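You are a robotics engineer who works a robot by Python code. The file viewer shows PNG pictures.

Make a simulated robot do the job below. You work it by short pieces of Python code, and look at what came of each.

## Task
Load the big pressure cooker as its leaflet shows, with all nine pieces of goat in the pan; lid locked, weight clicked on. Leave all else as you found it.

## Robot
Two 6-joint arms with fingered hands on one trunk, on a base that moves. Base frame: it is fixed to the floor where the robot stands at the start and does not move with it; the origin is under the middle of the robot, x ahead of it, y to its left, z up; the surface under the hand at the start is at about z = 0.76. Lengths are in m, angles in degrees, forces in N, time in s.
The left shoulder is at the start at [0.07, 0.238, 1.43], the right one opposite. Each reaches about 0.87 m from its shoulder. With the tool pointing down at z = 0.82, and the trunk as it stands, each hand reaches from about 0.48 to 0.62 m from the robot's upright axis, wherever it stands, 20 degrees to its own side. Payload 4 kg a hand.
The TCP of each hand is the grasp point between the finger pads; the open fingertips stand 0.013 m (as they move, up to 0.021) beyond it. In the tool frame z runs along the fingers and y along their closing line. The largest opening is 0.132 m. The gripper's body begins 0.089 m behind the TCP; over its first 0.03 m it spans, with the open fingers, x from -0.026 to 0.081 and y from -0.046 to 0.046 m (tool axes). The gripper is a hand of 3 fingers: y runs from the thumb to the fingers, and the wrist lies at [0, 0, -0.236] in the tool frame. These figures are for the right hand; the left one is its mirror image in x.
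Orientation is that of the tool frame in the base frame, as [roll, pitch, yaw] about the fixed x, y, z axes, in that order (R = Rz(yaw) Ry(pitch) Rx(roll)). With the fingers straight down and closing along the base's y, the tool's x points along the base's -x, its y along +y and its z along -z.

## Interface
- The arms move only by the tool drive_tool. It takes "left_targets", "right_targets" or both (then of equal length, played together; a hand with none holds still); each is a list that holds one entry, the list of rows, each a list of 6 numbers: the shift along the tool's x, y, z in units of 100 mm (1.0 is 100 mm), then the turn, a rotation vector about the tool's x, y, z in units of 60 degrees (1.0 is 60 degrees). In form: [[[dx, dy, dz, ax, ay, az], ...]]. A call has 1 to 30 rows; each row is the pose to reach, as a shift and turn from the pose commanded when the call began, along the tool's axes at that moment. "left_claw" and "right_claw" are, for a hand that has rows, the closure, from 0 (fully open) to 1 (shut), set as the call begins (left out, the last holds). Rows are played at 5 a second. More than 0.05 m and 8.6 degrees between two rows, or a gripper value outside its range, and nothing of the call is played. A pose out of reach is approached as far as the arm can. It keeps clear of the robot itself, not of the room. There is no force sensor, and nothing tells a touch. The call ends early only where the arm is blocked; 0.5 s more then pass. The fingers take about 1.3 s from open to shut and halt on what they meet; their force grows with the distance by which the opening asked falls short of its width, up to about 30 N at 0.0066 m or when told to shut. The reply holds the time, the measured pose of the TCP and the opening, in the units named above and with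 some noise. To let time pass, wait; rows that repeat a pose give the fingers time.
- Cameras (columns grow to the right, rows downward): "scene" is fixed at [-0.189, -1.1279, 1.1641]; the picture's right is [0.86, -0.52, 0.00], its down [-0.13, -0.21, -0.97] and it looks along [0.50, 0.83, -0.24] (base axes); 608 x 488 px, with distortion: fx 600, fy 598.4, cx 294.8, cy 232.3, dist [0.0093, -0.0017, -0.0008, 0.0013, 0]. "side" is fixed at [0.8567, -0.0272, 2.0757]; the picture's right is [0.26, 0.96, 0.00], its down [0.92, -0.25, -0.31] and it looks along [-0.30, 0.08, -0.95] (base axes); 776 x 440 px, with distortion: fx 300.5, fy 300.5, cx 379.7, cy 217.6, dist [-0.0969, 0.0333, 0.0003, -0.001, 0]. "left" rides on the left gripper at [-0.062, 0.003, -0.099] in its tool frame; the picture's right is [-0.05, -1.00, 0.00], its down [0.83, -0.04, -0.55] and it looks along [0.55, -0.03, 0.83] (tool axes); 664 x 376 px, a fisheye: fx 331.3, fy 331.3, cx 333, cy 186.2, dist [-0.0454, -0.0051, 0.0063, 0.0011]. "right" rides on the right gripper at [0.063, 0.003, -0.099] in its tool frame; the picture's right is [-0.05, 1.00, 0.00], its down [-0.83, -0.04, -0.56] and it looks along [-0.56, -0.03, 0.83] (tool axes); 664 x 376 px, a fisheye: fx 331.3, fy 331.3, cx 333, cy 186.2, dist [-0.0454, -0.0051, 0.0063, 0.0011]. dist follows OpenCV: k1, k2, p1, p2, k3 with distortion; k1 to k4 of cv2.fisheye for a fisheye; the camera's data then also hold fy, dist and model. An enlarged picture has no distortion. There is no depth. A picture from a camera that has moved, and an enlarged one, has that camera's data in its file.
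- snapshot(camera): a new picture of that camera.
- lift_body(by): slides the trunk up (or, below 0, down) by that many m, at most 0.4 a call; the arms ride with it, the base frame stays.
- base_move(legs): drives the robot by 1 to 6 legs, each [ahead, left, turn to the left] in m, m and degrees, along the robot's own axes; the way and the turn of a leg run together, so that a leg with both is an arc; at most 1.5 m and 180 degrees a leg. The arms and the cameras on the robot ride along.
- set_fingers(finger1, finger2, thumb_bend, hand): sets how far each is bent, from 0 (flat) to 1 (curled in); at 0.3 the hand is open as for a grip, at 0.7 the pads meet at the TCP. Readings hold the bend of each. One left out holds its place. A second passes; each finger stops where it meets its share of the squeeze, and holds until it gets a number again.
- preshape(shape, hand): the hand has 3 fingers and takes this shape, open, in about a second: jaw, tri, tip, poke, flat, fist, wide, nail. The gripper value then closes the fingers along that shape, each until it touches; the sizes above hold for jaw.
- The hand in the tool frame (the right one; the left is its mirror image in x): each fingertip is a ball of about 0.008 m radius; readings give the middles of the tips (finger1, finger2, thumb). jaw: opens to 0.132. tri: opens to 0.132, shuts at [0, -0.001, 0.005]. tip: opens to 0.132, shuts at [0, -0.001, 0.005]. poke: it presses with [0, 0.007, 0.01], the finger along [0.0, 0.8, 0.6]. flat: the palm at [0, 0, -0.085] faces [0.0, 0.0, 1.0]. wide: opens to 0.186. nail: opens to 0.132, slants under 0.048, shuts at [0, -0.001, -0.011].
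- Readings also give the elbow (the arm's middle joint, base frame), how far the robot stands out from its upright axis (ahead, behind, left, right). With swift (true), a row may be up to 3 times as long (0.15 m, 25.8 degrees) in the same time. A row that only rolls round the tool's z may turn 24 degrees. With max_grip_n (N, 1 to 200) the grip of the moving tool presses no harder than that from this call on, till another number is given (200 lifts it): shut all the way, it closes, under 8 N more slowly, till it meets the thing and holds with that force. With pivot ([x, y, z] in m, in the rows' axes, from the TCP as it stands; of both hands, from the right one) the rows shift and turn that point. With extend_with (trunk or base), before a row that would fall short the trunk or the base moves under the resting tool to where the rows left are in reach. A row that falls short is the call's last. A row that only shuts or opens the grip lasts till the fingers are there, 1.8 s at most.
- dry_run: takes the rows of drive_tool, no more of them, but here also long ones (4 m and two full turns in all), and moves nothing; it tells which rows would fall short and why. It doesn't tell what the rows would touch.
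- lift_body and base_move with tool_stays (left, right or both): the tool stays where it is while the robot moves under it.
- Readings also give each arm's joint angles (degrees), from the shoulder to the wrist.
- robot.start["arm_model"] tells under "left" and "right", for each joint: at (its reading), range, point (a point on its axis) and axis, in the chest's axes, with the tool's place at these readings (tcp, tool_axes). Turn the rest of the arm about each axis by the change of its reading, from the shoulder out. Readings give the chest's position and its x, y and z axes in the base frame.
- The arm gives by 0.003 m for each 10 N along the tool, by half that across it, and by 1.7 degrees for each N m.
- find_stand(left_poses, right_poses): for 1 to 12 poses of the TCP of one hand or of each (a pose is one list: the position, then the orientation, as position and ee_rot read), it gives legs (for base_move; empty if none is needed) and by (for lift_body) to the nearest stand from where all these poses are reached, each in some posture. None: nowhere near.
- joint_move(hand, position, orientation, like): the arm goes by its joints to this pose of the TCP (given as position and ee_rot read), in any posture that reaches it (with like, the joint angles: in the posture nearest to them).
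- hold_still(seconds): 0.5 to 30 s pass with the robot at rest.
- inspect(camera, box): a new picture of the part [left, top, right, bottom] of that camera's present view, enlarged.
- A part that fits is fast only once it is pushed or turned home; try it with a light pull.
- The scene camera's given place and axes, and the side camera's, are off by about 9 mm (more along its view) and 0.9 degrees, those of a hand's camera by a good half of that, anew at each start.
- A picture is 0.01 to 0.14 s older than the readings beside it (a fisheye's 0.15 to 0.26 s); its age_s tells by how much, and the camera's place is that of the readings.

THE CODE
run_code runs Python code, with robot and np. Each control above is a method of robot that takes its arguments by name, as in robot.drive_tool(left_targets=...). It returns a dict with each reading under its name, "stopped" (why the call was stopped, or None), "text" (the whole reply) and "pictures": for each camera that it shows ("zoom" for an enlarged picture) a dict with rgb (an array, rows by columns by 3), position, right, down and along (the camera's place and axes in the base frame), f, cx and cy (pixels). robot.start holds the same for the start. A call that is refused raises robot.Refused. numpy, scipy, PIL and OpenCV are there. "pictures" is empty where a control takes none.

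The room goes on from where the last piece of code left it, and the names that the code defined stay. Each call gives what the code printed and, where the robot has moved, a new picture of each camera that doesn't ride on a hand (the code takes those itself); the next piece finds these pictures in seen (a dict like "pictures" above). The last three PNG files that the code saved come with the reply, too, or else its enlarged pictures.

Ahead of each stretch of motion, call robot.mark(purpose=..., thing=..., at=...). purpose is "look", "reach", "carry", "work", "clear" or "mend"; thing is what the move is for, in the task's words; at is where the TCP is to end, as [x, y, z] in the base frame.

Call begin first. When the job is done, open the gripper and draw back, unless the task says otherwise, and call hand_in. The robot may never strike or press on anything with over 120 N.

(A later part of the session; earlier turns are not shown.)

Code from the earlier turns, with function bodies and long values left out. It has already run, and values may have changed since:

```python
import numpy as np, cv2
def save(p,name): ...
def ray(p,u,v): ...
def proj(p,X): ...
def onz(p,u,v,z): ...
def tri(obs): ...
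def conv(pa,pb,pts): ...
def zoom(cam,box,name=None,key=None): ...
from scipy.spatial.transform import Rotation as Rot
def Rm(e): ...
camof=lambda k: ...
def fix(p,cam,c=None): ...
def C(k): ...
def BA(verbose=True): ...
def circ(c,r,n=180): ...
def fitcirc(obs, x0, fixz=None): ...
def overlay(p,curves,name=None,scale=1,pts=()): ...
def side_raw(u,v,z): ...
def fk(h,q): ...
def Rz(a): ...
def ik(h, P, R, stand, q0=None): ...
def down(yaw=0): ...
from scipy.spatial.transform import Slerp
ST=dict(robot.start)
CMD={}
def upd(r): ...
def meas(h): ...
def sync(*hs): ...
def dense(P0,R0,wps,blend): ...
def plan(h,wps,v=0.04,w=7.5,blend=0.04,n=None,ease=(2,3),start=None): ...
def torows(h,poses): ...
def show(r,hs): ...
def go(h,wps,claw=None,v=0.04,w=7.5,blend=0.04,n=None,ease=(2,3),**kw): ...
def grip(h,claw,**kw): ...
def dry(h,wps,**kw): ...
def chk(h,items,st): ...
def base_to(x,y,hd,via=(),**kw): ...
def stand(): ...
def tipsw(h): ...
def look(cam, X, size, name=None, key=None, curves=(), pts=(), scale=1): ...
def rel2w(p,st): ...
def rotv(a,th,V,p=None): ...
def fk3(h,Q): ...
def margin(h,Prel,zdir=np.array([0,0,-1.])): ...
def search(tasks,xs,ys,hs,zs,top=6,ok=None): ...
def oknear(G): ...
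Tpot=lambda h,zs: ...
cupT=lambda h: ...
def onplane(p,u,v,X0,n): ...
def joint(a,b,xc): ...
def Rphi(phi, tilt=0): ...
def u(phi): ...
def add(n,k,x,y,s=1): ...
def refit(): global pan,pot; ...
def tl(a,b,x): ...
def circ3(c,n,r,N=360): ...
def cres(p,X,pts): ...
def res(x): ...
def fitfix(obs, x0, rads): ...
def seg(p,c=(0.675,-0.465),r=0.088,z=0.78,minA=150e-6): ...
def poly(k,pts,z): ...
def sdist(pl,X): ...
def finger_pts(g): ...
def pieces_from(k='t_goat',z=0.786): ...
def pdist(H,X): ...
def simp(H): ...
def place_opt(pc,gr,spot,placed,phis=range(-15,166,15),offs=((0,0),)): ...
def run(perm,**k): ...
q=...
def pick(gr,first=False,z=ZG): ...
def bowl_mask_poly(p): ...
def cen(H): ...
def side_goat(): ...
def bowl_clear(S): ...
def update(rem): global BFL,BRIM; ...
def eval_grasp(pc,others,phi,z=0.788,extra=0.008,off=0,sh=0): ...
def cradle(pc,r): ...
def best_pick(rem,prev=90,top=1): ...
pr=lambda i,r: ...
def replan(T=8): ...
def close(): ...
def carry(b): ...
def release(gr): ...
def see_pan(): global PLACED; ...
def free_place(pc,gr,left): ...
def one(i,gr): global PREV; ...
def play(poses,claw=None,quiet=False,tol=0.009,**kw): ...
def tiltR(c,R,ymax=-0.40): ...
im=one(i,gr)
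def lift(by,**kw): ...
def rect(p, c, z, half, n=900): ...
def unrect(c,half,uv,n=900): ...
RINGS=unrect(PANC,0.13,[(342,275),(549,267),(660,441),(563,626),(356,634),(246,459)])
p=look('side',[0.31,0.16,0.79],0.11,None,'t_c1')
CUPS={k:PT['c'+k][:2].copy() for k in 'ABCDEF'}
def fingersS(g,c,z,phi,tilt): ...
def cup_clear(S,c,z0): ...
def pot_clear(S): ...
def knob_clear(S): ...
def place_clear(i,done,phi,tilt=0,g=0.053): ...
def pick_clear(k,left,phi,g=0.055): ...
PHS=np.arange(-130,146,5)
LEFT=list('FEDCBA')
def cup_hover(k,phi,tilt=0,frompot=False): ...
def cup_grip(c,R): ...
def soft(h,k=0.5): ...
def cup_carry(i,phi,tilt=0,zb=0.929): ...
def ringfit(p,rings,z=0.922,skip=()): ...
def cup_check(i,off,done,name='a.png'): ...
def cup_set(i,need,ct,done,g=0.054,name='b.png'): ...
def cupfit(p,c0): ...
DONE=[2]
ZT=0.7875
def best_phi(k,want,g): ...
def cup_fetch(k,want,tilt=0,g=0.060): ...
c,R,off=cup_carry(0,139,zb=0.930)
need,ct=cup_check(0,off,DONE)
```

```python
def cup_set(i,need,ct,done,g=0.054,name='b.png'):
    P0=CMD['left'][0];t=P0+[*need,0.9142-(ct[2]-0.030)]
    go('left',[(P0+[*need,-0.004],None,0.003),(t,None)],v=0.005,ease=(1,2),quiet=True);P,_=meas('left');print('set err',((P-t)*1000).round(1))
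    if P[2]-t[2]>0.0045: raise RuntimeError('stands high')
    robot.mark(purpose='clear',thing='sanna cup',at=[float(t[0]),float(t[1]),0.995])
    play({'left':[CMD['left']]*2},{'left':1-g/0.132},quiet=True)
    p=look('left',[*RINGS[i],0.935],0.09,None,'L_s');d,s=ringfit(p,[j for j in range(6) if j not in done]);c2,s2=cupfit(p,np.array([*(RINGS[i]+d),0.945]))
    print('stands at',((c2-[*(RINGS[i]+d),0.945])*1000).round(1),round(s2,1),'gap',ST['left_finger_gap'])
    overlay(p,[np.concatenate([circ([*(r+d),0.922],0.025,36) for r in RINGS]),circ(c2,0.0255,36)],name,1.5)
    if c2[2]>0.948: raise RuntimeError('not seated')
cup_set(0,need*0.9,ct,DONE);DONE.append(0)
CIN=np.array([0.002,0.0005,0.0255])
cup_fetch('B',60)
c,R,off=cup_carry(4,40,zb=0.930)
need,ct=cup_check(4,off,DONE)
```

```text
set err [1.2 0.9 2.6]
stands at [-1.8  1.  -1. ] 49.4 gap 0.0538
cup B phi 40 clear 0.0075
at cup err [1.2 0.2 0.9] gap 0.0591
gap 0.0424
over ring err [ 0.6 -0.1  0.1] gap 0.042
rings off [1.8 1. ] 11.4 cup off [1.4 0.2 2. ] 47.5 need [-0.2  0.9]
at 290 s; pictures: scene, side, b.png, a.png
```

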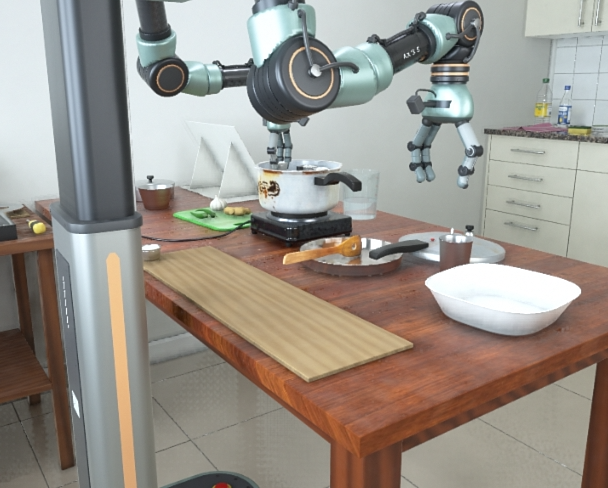

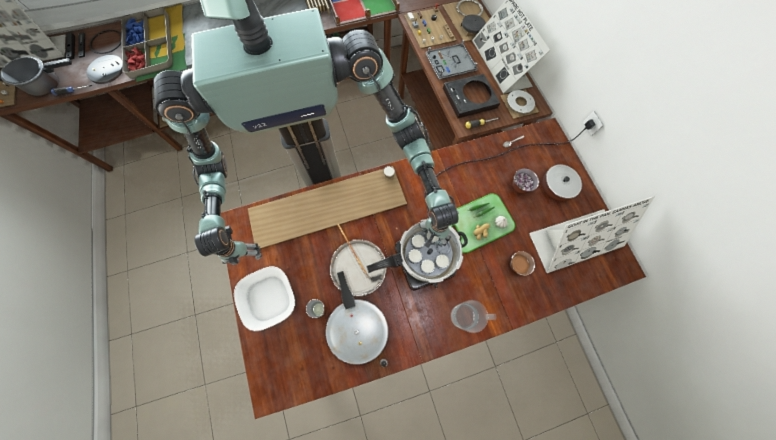

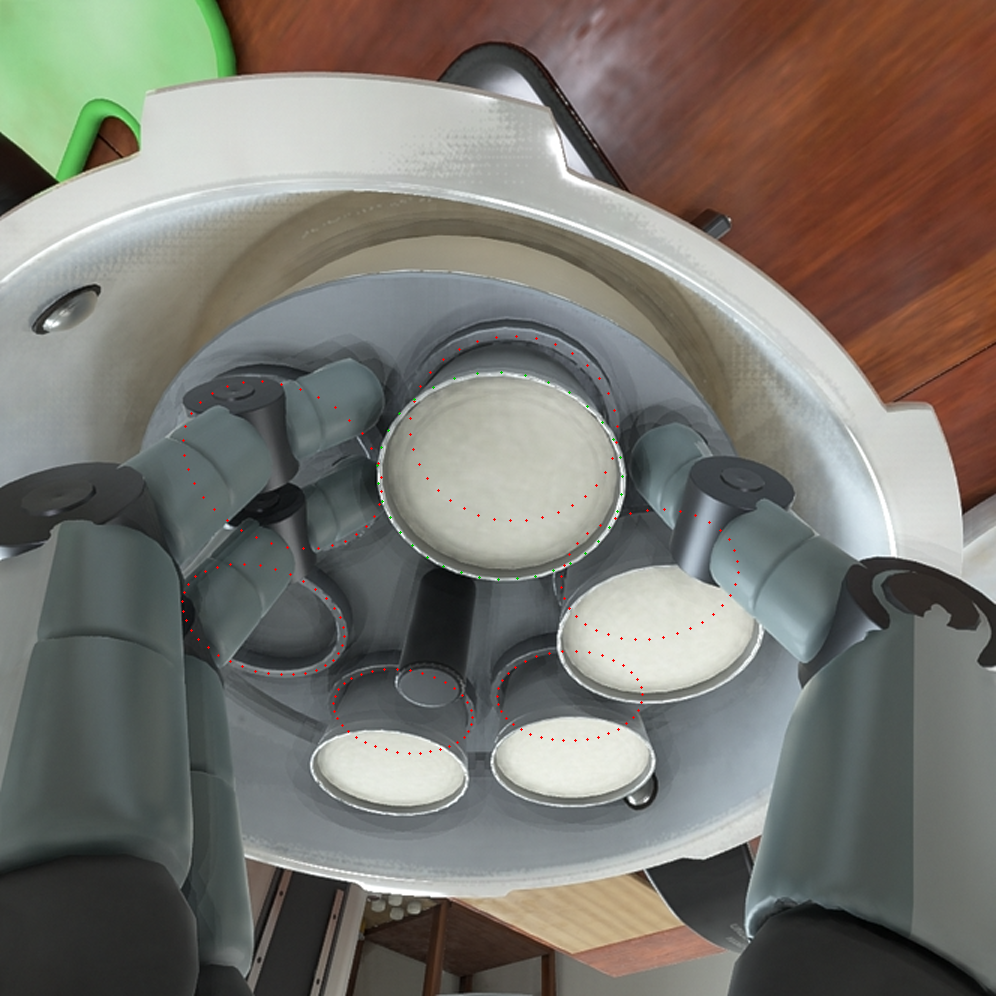

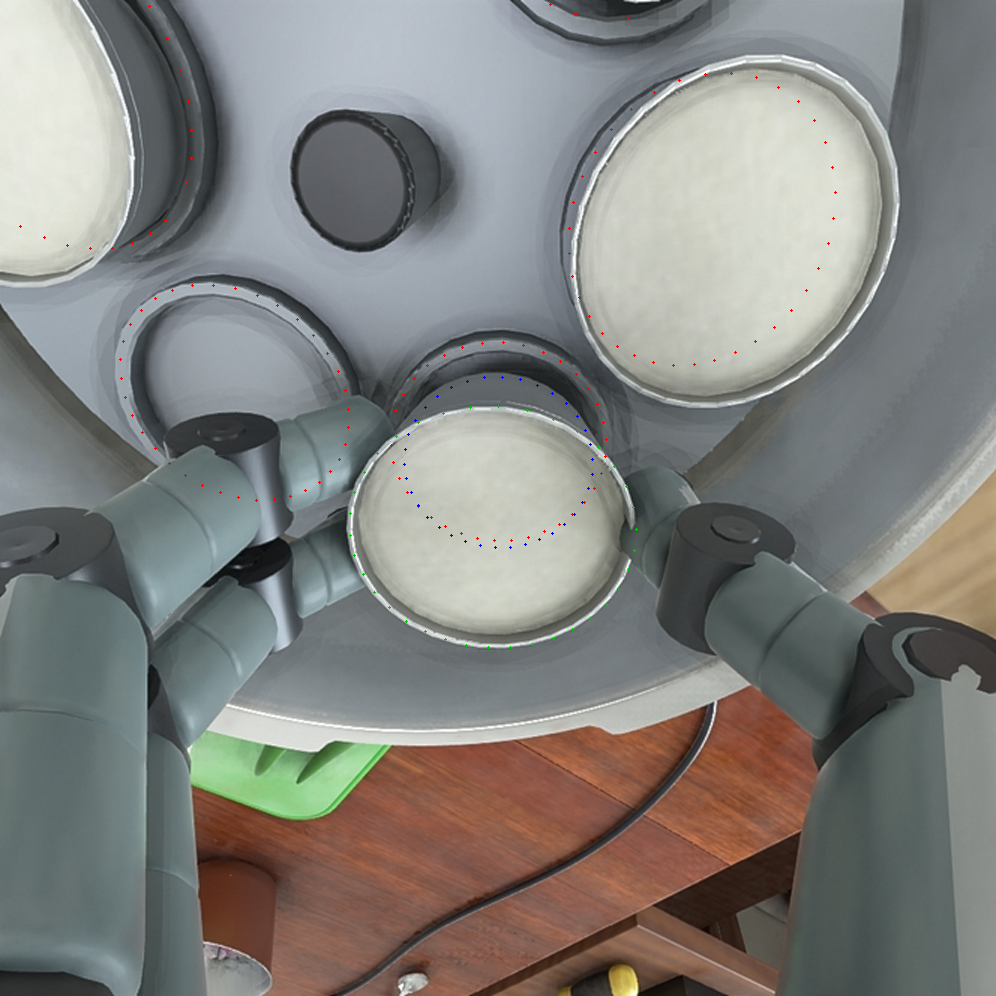

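```python
cup_set(4,need,ct,DONE);DONE.append(4)
for tl_ in (0,4,7):
  for f in list(range(60,130,10)):
    S=fingersS(0.051,RINGS[5]+[0.001,0.001]-0.0005*u(f),0.935,f,tl_)
    print(tl_,f,[round(x*1000,1) for x in (pot_clear(S),knob_clear(S),cup_clear(S,RINGS[0]+[0.001,0.001],0.915),cup_clear(S,RINGS[4]+[0.001,0.001],0.915))])
for tl_ in (0,-4,-7):
  for f in list(range(-110,-60,10)):
    S=fingersS(0.051,RINGS[5]+[0.001,0.001]-0.0005*u(f),0.935,f,tl_)
    print(tl_,f,[round(x*1000,1) for x in (pot_clear(S),knob_clear(S),cup_clear(S,RINGS[0]+[0.001,0.001],0.915),cup_clear(S,RINGS[4]+[0.001,0.001],0.915))])
```

```text
set err [0.7 1.6 2.1]
stands at [-0.6 -0.6  0. ] 49.5 gap 0.0536
0 60 [np.float64(-0.5), np.float64(13.5), np.float64(24.3), np.float64(-3.3)]
0 70 [np.float64(-1.2), np.float64(5.8), np.float64(30.2), np.float64(3.0)]
0 80 [np.float64(-1.1), np.float64(-0.6), np.float64(27.0), np.float64(10.2)]
0 90 [np.float64(-0.5), np.float64(-3.8), np.float64(20.5), np.float64(17.2)]
0 100 [np.float64(-1.2), np.float64(-1.9), np.float64(13.7), np.float64(23.8)]
0 110 [np.float64(-1.2), np.float64(3.8), np.float64(6.4), np.float64(30.1)]
0 120 [np.float64(-0.3), np.float64(11.2), np.float64(-0.5), np.float64(26.8)]
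4 60 [np.float64(1.2), np.float64(13.1), np.float64(23.9), np.float64(-5.0)]
4 70 [np.float64(0.5), np.float64(5.1), np.float64(29.7), np.float64(2.3)]
4 80 [np.float64(0.7), np.float64(-1.8), np.float64(27.6), np.float64(9.8)]
4 90 [np.float64(1.3), np.float64(-5.5), np.float64(20.8), np.float64(17.3)]
4 100 [np.float64(0.6), np.float64(-3.3), np.float64(13.5), np.float64(24.4)]
4 110 [np.float64(0.6), np.float64(3.0), np.float64(5.8), np.float64(30.5)]
4 120 [np.float64(1.3), np.float64(10.8), np.float64(-1.5), np.float64(26.4)]
7 60 [np.float64(3.0), np.float64(13.1), np.float64(23.5), np.float64(-5.4)]
7 70 [np.float64(2.5), np.float64(4.9), np.float64(29.3), np.float64(1.2)]
7 80 [np.float64(2.6), np.float64(-2.3), np.float64(27.8), np.float64(9.2)]
7 90 [np.float64(3.2), np.float64(-6.3), np.float64(21.0), np.float64(17.2)]
7 100 [np.float64(2.5), np.float64(-4.0), np.float64(13.1), np.float64(24.8)]
7 110 [np.float64(2.5), np.float64(2.7), np.float64(5.0), np.float64(30.7)]
7 120 [np.float64(3.2), np.float64(10.7), np.float64(-2.7), np.float64(26.0)]
0 -110 [np.float64(-1.8), np.float64(-0.9), np.float64(21.2), np.float64(-7.0)]
0 -100 [np.float64(-2.9), np.float64(-1.6), np.float64(15.1), np.float64(-1.4)]
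0 -90 [np.float64(-3.2), np.float64(2.5), np.float64(8.3), np.float64(5.1)]
0 -80 [np.float64(-2.7), np.float64(-0.8), np.float64(1.7), np.float64(11.8)]
0 -70 [np.float64(-1.5), np.float64(-1.6), np.float64(-4.4), np.float64(18.2)]
-4 -110 [np.float64(0.0), np.float64(-2.3), np.float64(21.6), np.float64(-7.8)]
-4 -100 [np.float64(-1.0), np.float64(-3.3), np.float64(15.5), np.float64(-2.2)]
-4 -90 [np.float64(-1.3), np.float64(1.2), np.float64(8.8), np.float64(5.2)]
-4 -80 [np.float64(-0.9), np.float64(-2.5), np.float64(1.3), np.float64(12.3)]
-4 -70 [np.float64(0.3), np.float64(-3.2), np.float64(-5.8), np.float64(18.6)]
-7 -110 [np.float64(1.9), np.float64(-2.9), np.float64(21.8), np.float64(-8.5)]
-7 -100 [np.float64(1.0), np.float64(-4.1), np.float64(15.7), np.float64(-2.0)]
-7 -90 [np.float64(0.7), np.float64(0.5), np.float64(9.2), np.float64(5.5)]
-7 -80 [np.float64(1.1), np.float64(-3.2), np.float64(1.6), np.float64(12.7)]
-7 -70 [np.float64(2.2), np.float64(-3.8), np.float64(-5.7), np.float64(18.8)]
at 293 s; pictures: scene, side, b.png
```

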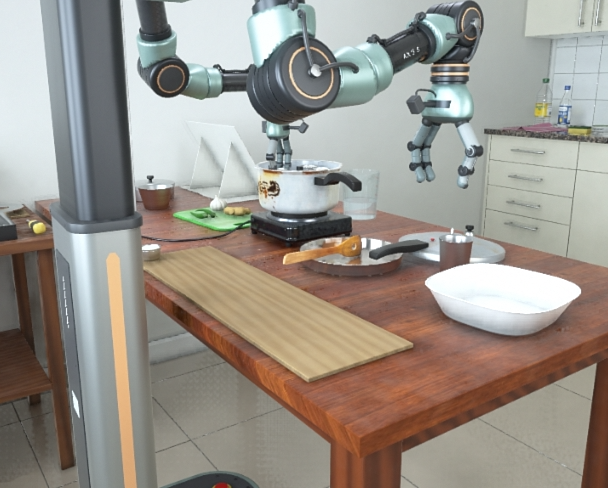

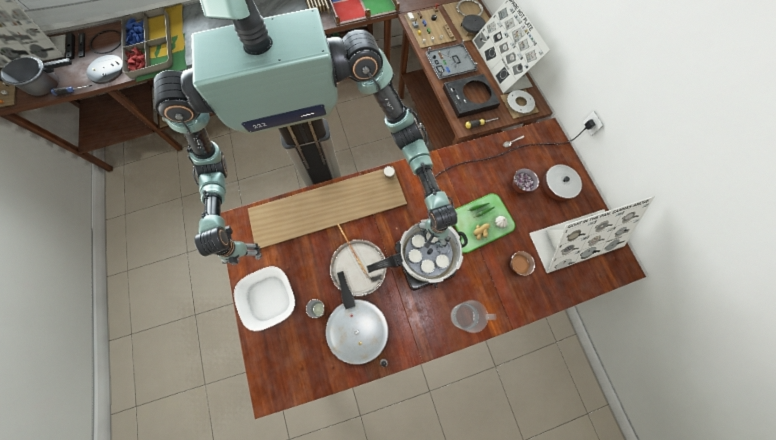

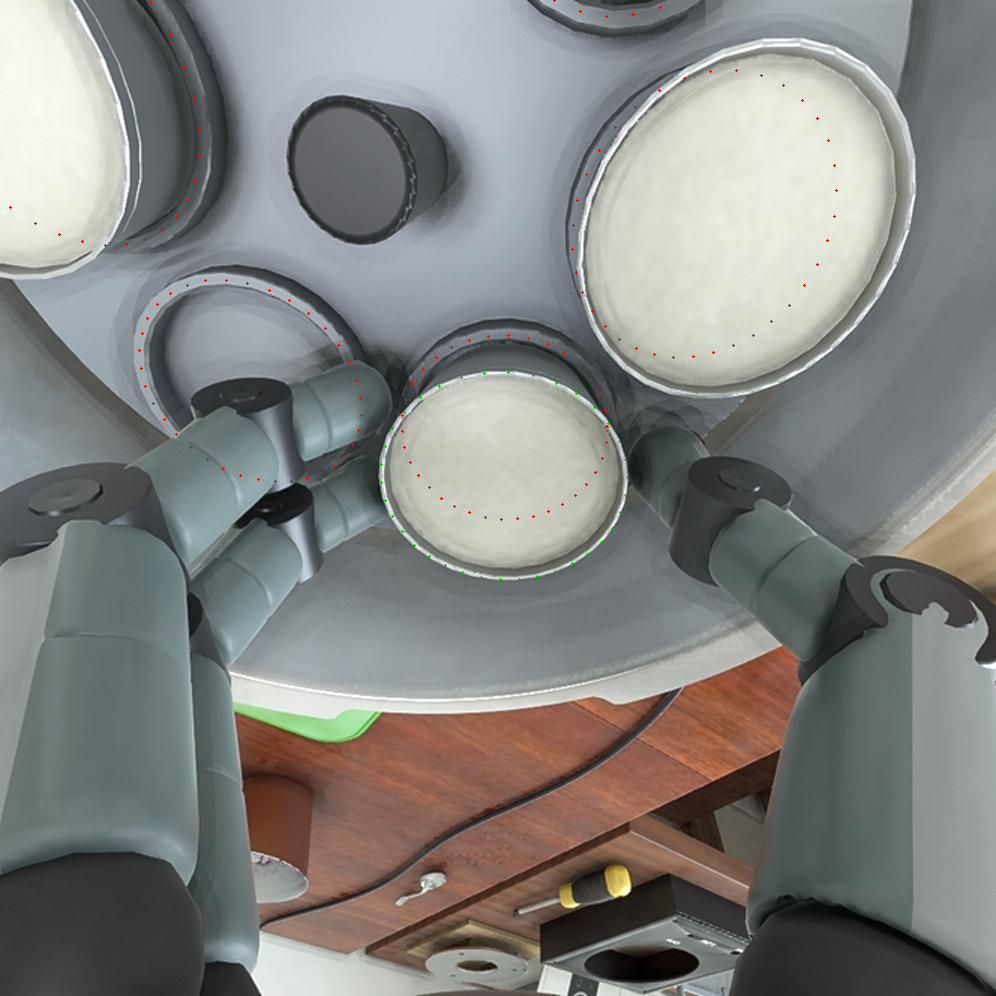

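```python
ZT=0.788
cup_fetch('A',111,tilt=6,g=0.062)
robot.mark(purpose='carry',thing='sanna cup',at=[*map(float,RINGS[5]),0.94])
Pg=meas('left')[0];go('left',[(CMD['left'][0]+[0.0,0,0.05],None)],v=0.018,ease=(2,2))
P,_=meas('left');cc=[circ([*(CUPS['A']+(P-Pg)[:2]),0.7995+P[2]-Pg[2]],0.0255,40)]
look('left',P,0.06,'a.png','L_c',pts=tipsw('left'),curves=cc,scale=1.2)
look('scene',P,0.05,'b.png',None,curves=cc,scale=1.5);
```

```text
cup A phi 110 clear 0.02
at cup err [ 0.1  0.9 -0.7] gap 0.0622
gap 0.0423
left pos [0.2416 0.1893 0.8425] err mm [ 0.2 -0.  -0.5] rot err [-0.1 -0.1 -0.2] gap 0.0418 q [-53.1, 17.0, 0.0, 110.4, 6.0, -59.4, 120.8]
t 299.8 stand [ 0.157 -0.14  -0.688  1.484] stopped None
at 300 s; pictures: scene, side, a.png, b.png
```

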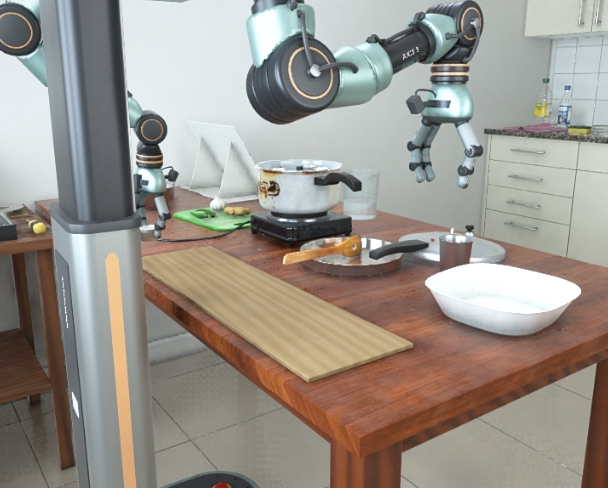

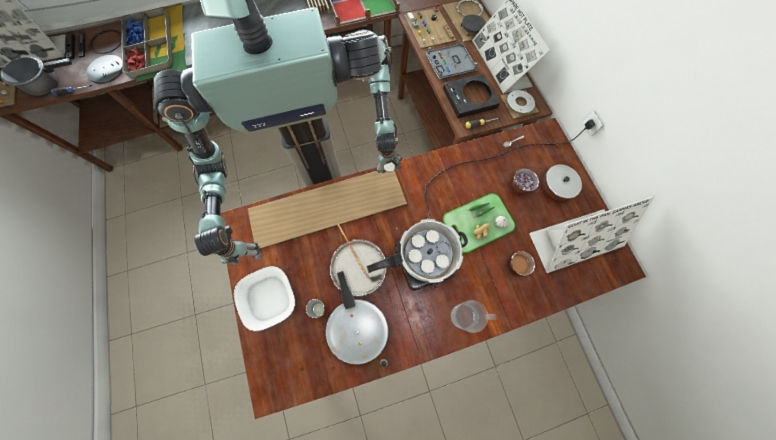

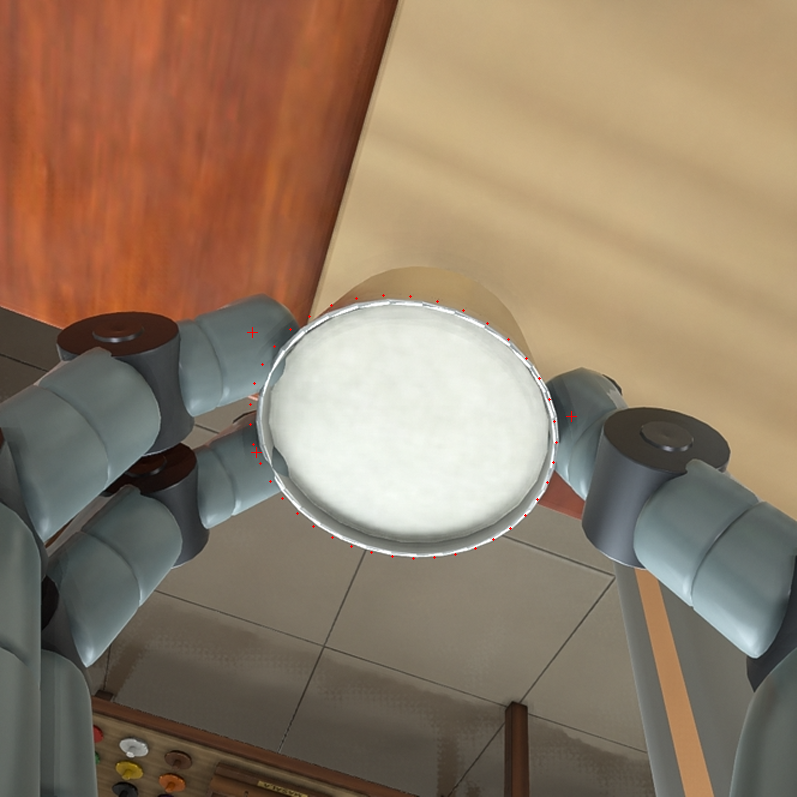

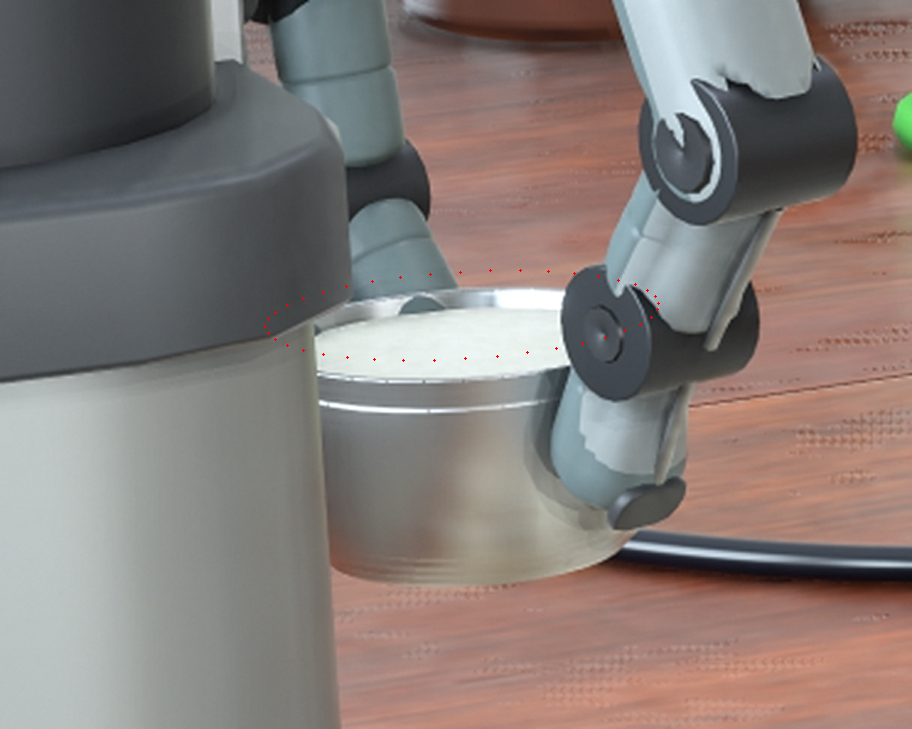

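```python
CIN=np.array([0.001,0.0,0.026])
c,R,off=cup_carry(5,111,tilt=5.5,zb=0.931)
need,ct=cup_check(5,off,DONE)
look('side',[*RINGS[5],0.95],0.08,'b.png',None,scale=1.5);
```

```text
over ring err [0.6 0.3 2.1] gap 0.0416
rings off [0.5 1. ] 9.5 cup off [-1.4 -0.2 -1. ] 45.0 need [1.3 0.9]
at 305 s; pictures: scene, side, a.png, b.png
```

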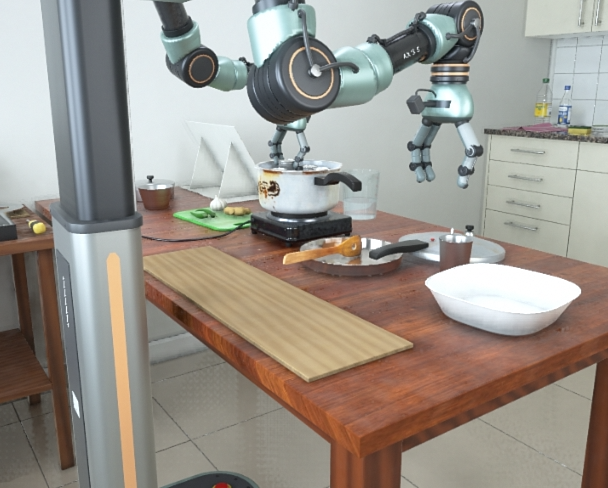

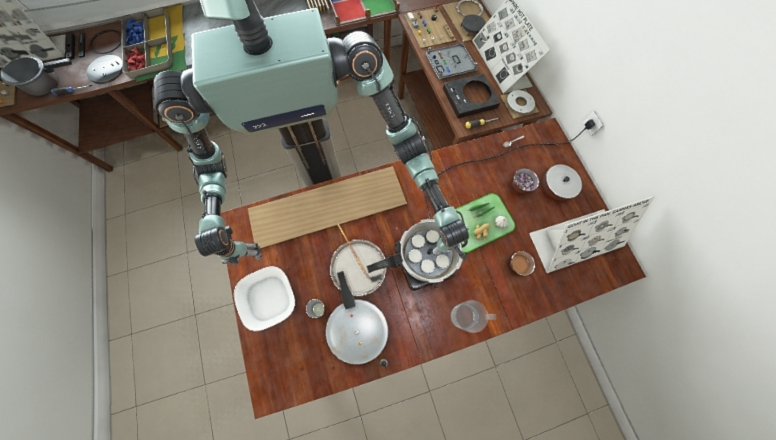

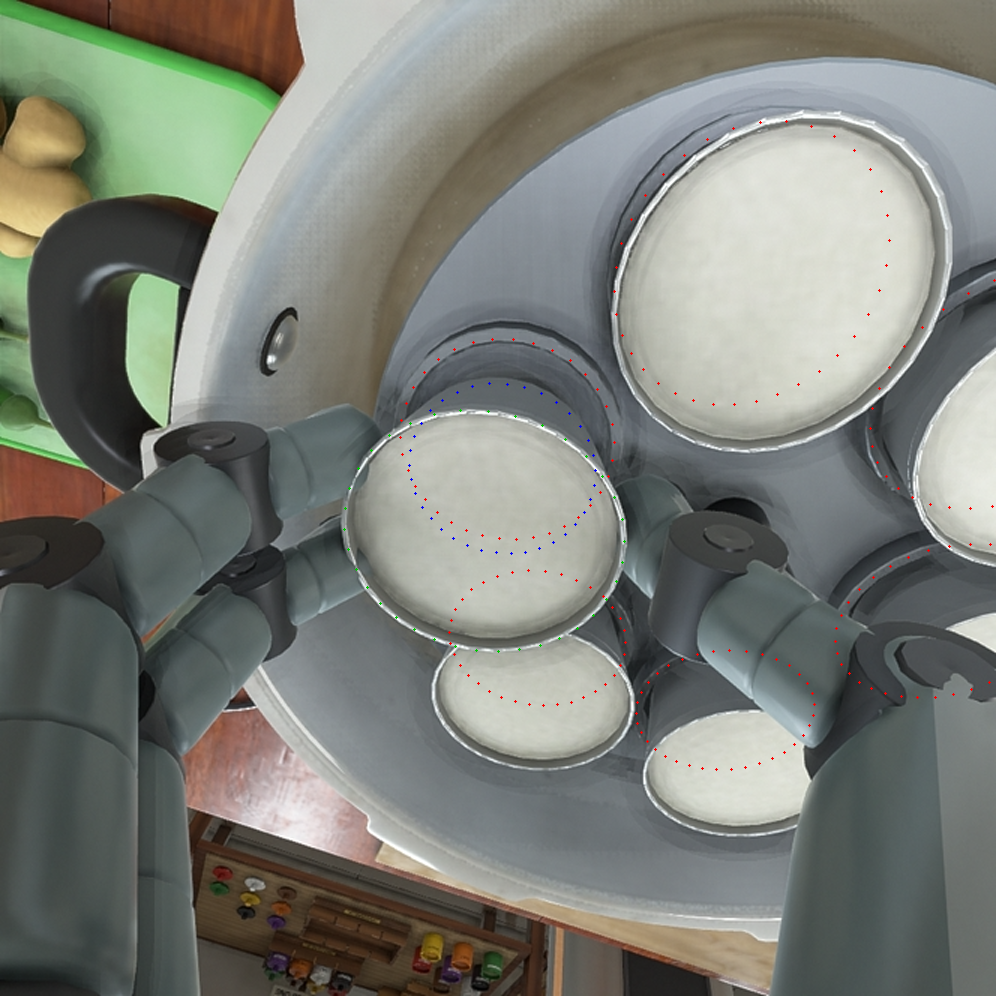

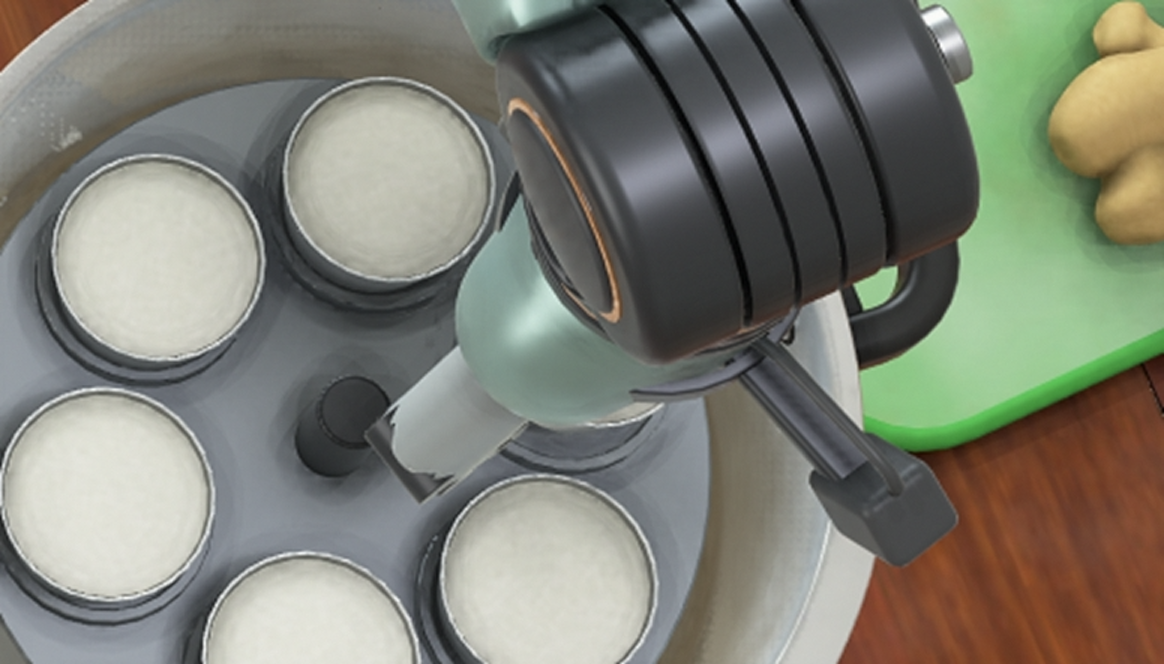

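```python
print(need, ct, DONE)
print(meas('left'))
```

```text
[0.0013 0.0009] [0.6742 0.2836 0.9621] [2, 1, 3, 0, 4]
(array([0.6767, 0.2837, 0.9591]), array([[-0.9354, -0.3513, -0.039 ],
       [-0.3535,  0.9292,  0.1081],
       [-0.0017,  0.1149, -0.9934]]))
at 305 s; pictures: none, as the robot has not moved
```

```python
robot.mark(purpose='carry',thing='sanna cup',at=[float(RINGS[5][0]),float(RINGS[5][1]),0.942])
cup_set(5,need,ct,DONE,g=0.052); DONE.append(5)
```

```text
set err [0.6 0.9 0.7]
stands at [-0.6  0.2  0. ] 49.6 gap 0.0516
at 308 s; pictures: scene, side, b.png
```

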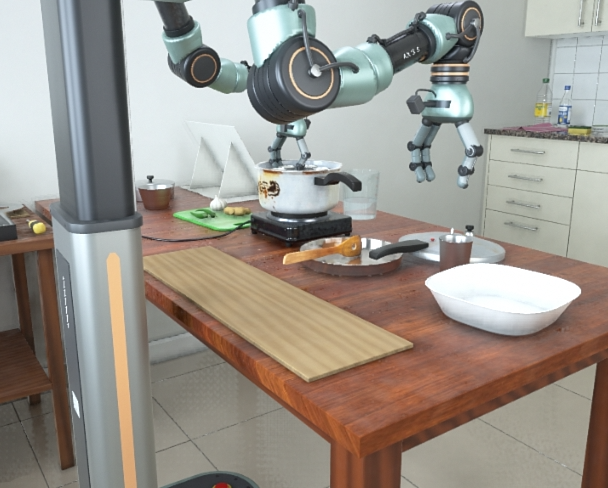

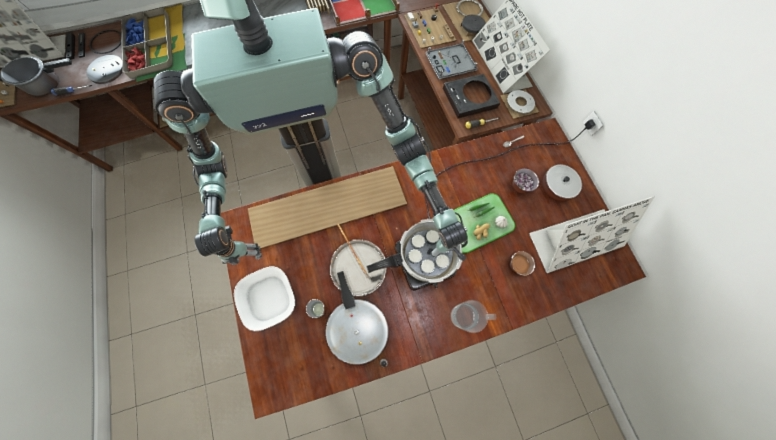

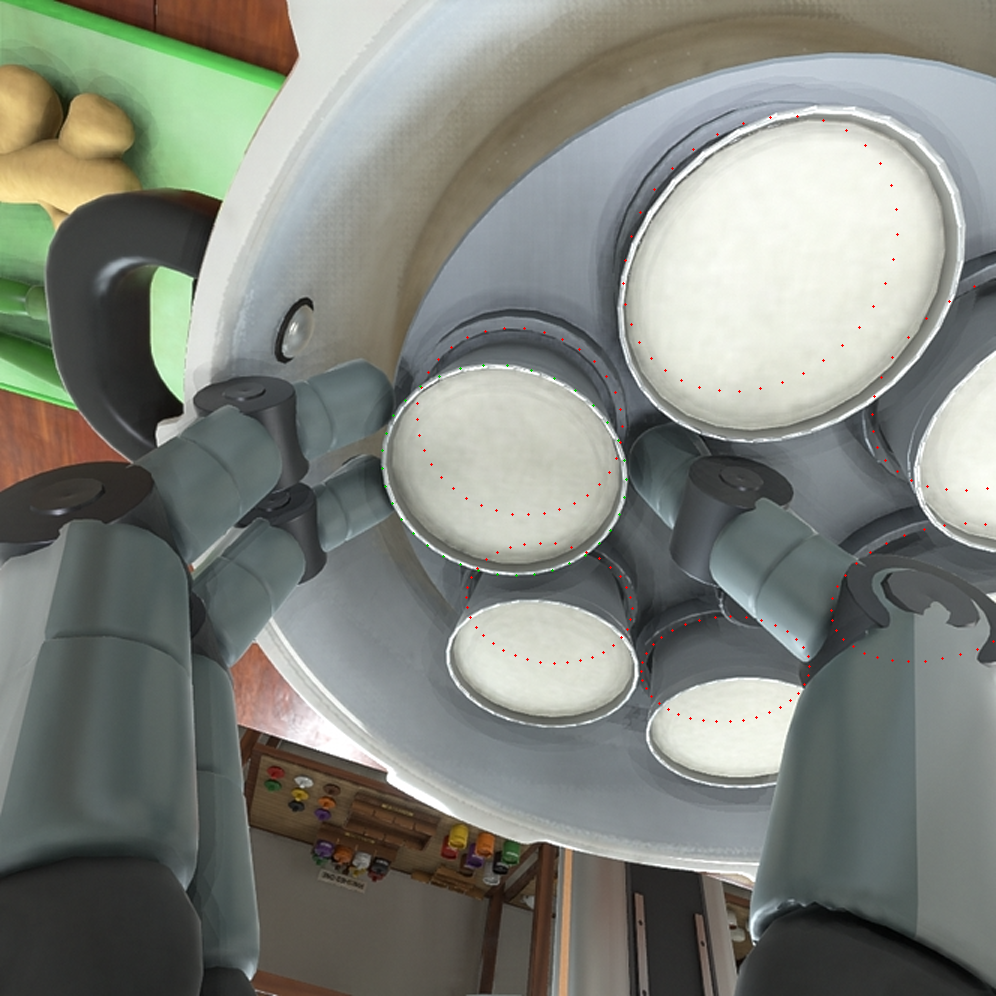

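```python
am=robot.start['arm_model']['right']
print(am)
a=look('scene',[0.76,-0.135,0.80],0.22,'a.png','S_lid')
b=look('side',[0.80,-0.135,0.80],0.22,'b.png','T_lid')
c=look('scene',[1.034,-0.059,0.78],0.06,'c.png','S_w')
```

```text
{'at': [11.9, -6.33, 0.0, 96.75, -6.53, -108.53, -90.78], 'range': [[-66.0, 170.0], [-23.0, 147.0], [0.0, 0.0], [2.0, 144.0], [-164.0, 164.0], [-115.0, 115.0], [-172.0, 172.0]], 'point': [[0.0666, -0.1679, 0.0006], [0.0666, -0.2377, 0.0006], [0.0866, -0.2271, -0.0929], [0.1623, -0.2023, -0.3047], [0.2675, -0.2004, -0.3005], [0.4706, -0.2031, -0.2315], [0.4708, -0.2031, -0.2865]], 'axis': [[0.0, -1.0, 0.0], [-0.978, 0.0, -0.2085], [0.0, 0.0, 0.0], [0.023, -0.9939, -0.1079], [0.9469, -0.013, 0.3213], [-0.0136, -0.9999, -0.0001], [0.0037, 0.0001, -1.0]], 'slides': [False, False, False, False, False, False, False], 'tcp': [0.4715, -0.2031, -0.4679], 'tool_axes': [[-1.0, 0.0, -0.0037], [0.0, 1.0, 0.0001], [0.0037, 0.0001, -1.0]]}
at 308 s; pictures: a.png, b.png, c.png
```

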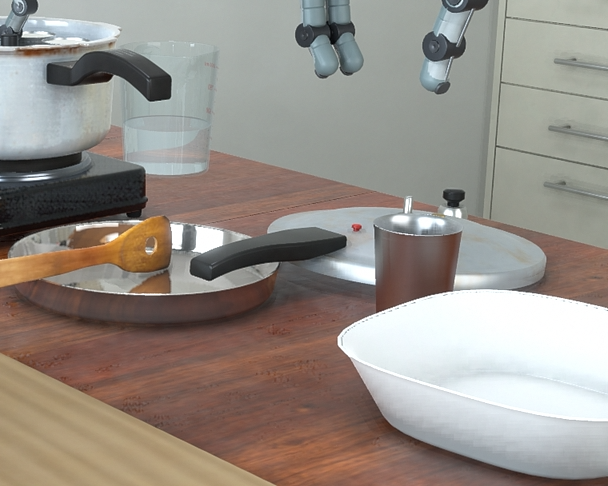

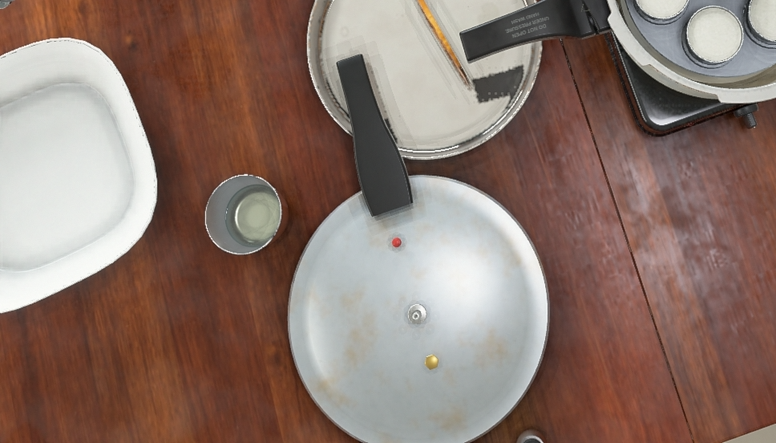

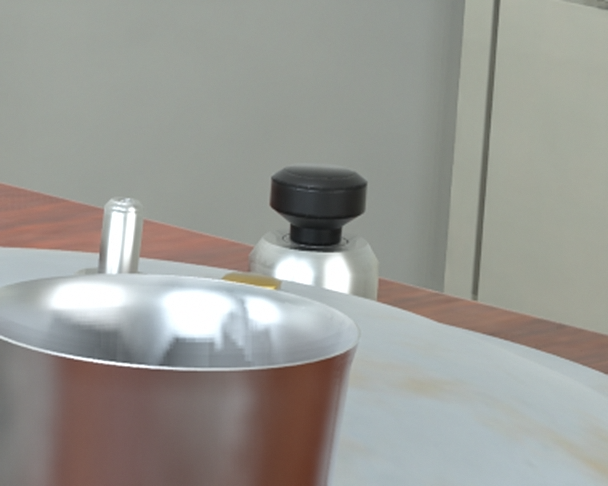

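```python
a=look('scene',[0.72,-0.138,0.80],0.09,'a.png','S_h')
b=look('scene',[0.676,0.05,0.93],0.09,'b.png','S_ph')
c=look('right',[0.76,-0.135,0.80],0.2,'c.png','R_h')
```

```text
at 308 s; pictures: a.png, b.png, c.png
```

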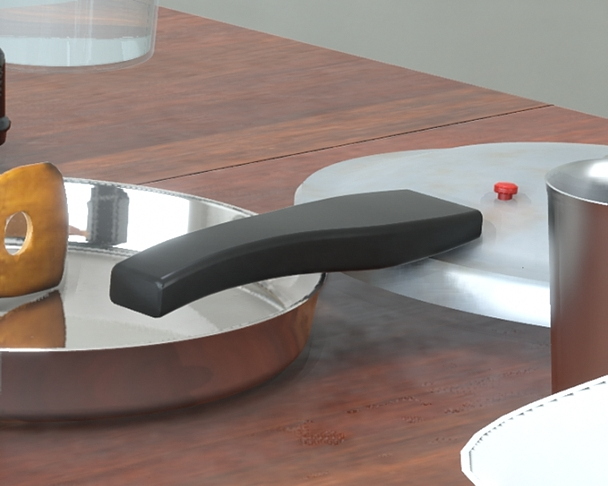

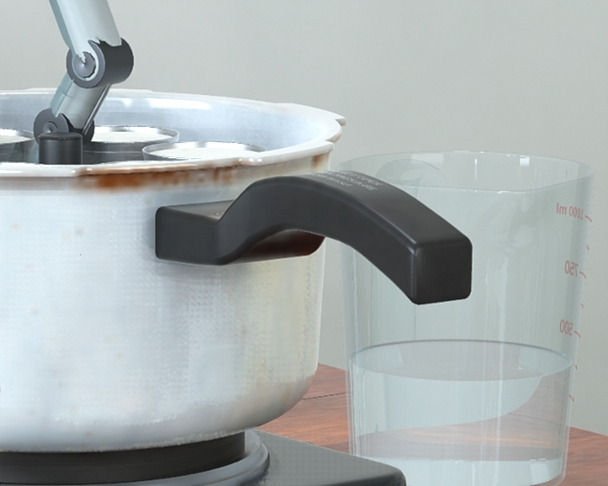

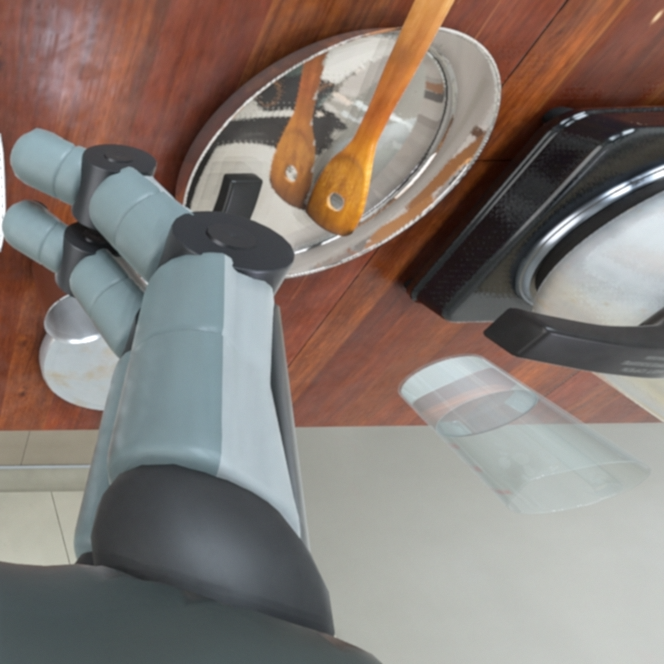

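```python
t=look('side',[0.72,-0.138,0.80],0.11,'a.png','T_h')
t2=look('side',[0.676,0.05,0.94],0.11,'b.png','T_ph')
l=look('side',[0.85,0.9,0.95],0.22,'c.png','T_leaf')
```

```text
at 308 s; pictures: a.png, b.png, c.png
```

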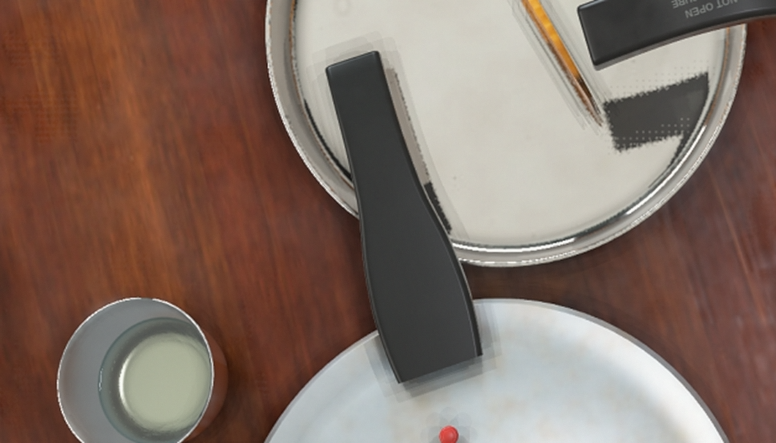

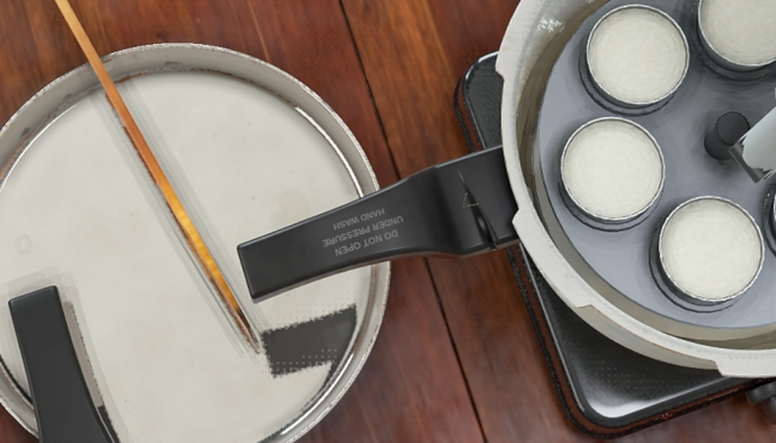

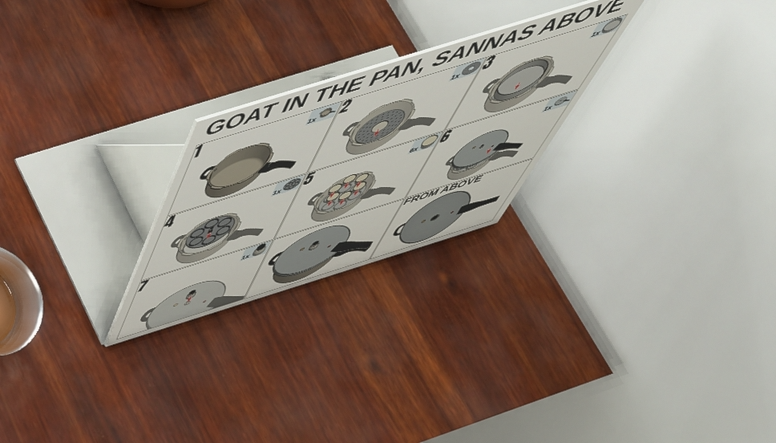

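```python
from PIL import Image
p=C('T_leaf')
X6=onz(p,485,152,0.97)
l=look('side',X6,0.06,'a.png','T_l6',scale=1.5)
t=look('side',[0.675,0.10,0.94],0.04,'b.png','T_mark',scale=1.5)
q=look('side',[0.87,-0.132,0.79],0.135,None,'T_lid2')
im=q['rgb'].astype(np.float32);im=np.clip((im-120)*2.0,0,255).astype(np.uint8)
Image.fromarray(cv2.resize(im,None,fx=1.6,fy=1.6,interpolation=cv2.INTER_CUBIC)).save('c.png')
```

```text
Traceback (most recent call last):
  File "code97", line 2, in <module>
    p=C('T_leaf')
  File "code9", line 12, in C
    def C(k): return fix(Z[k],camof(k))
                              ~~~~~^^^
  File "code9", line 3, in <lambda>
    camof=lambda k: {'s':'scene','t':'side','L':'left','R':'right'}[k[0]]
                    ~~~~~~~~~~~~~~~~~~~~~~~~~~~~~~~~~~~~~~~~~~~~~~~^^^^^^
KeyError: 'T'
at 308 s; pictures: none, as the robot has not moved
```

```python
camof=lambda k: {'s':'scene','t':'side','L':'left','R':'right','S':'scene','T':'side'}[k[0]]
p=C('T_leaf')
X6=onz(p,485,152,0.97)
l=look('side',X6,0.06,'a.png','T_l6',scale=1.5)
t=look('side',[0.675,0.10,0.94],0.04,'b.png','T_mark',scale=1.5)
q=look('side',[0.87,-0.132,0.79],0.135,None,'T_lid2')
im=q['rgb'].astype(np.float32);im=np.clip((im-120)*2.0,0,255).astype(np.uint8)
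Image.fromarray(cv2.resize(im,None,fx=1.6,fy=1.6,interpolation=cv2.INTER_CUBIC)).save('c.png')
```

```text
at 308 s; pictures: a.png, b.png, c.png
```

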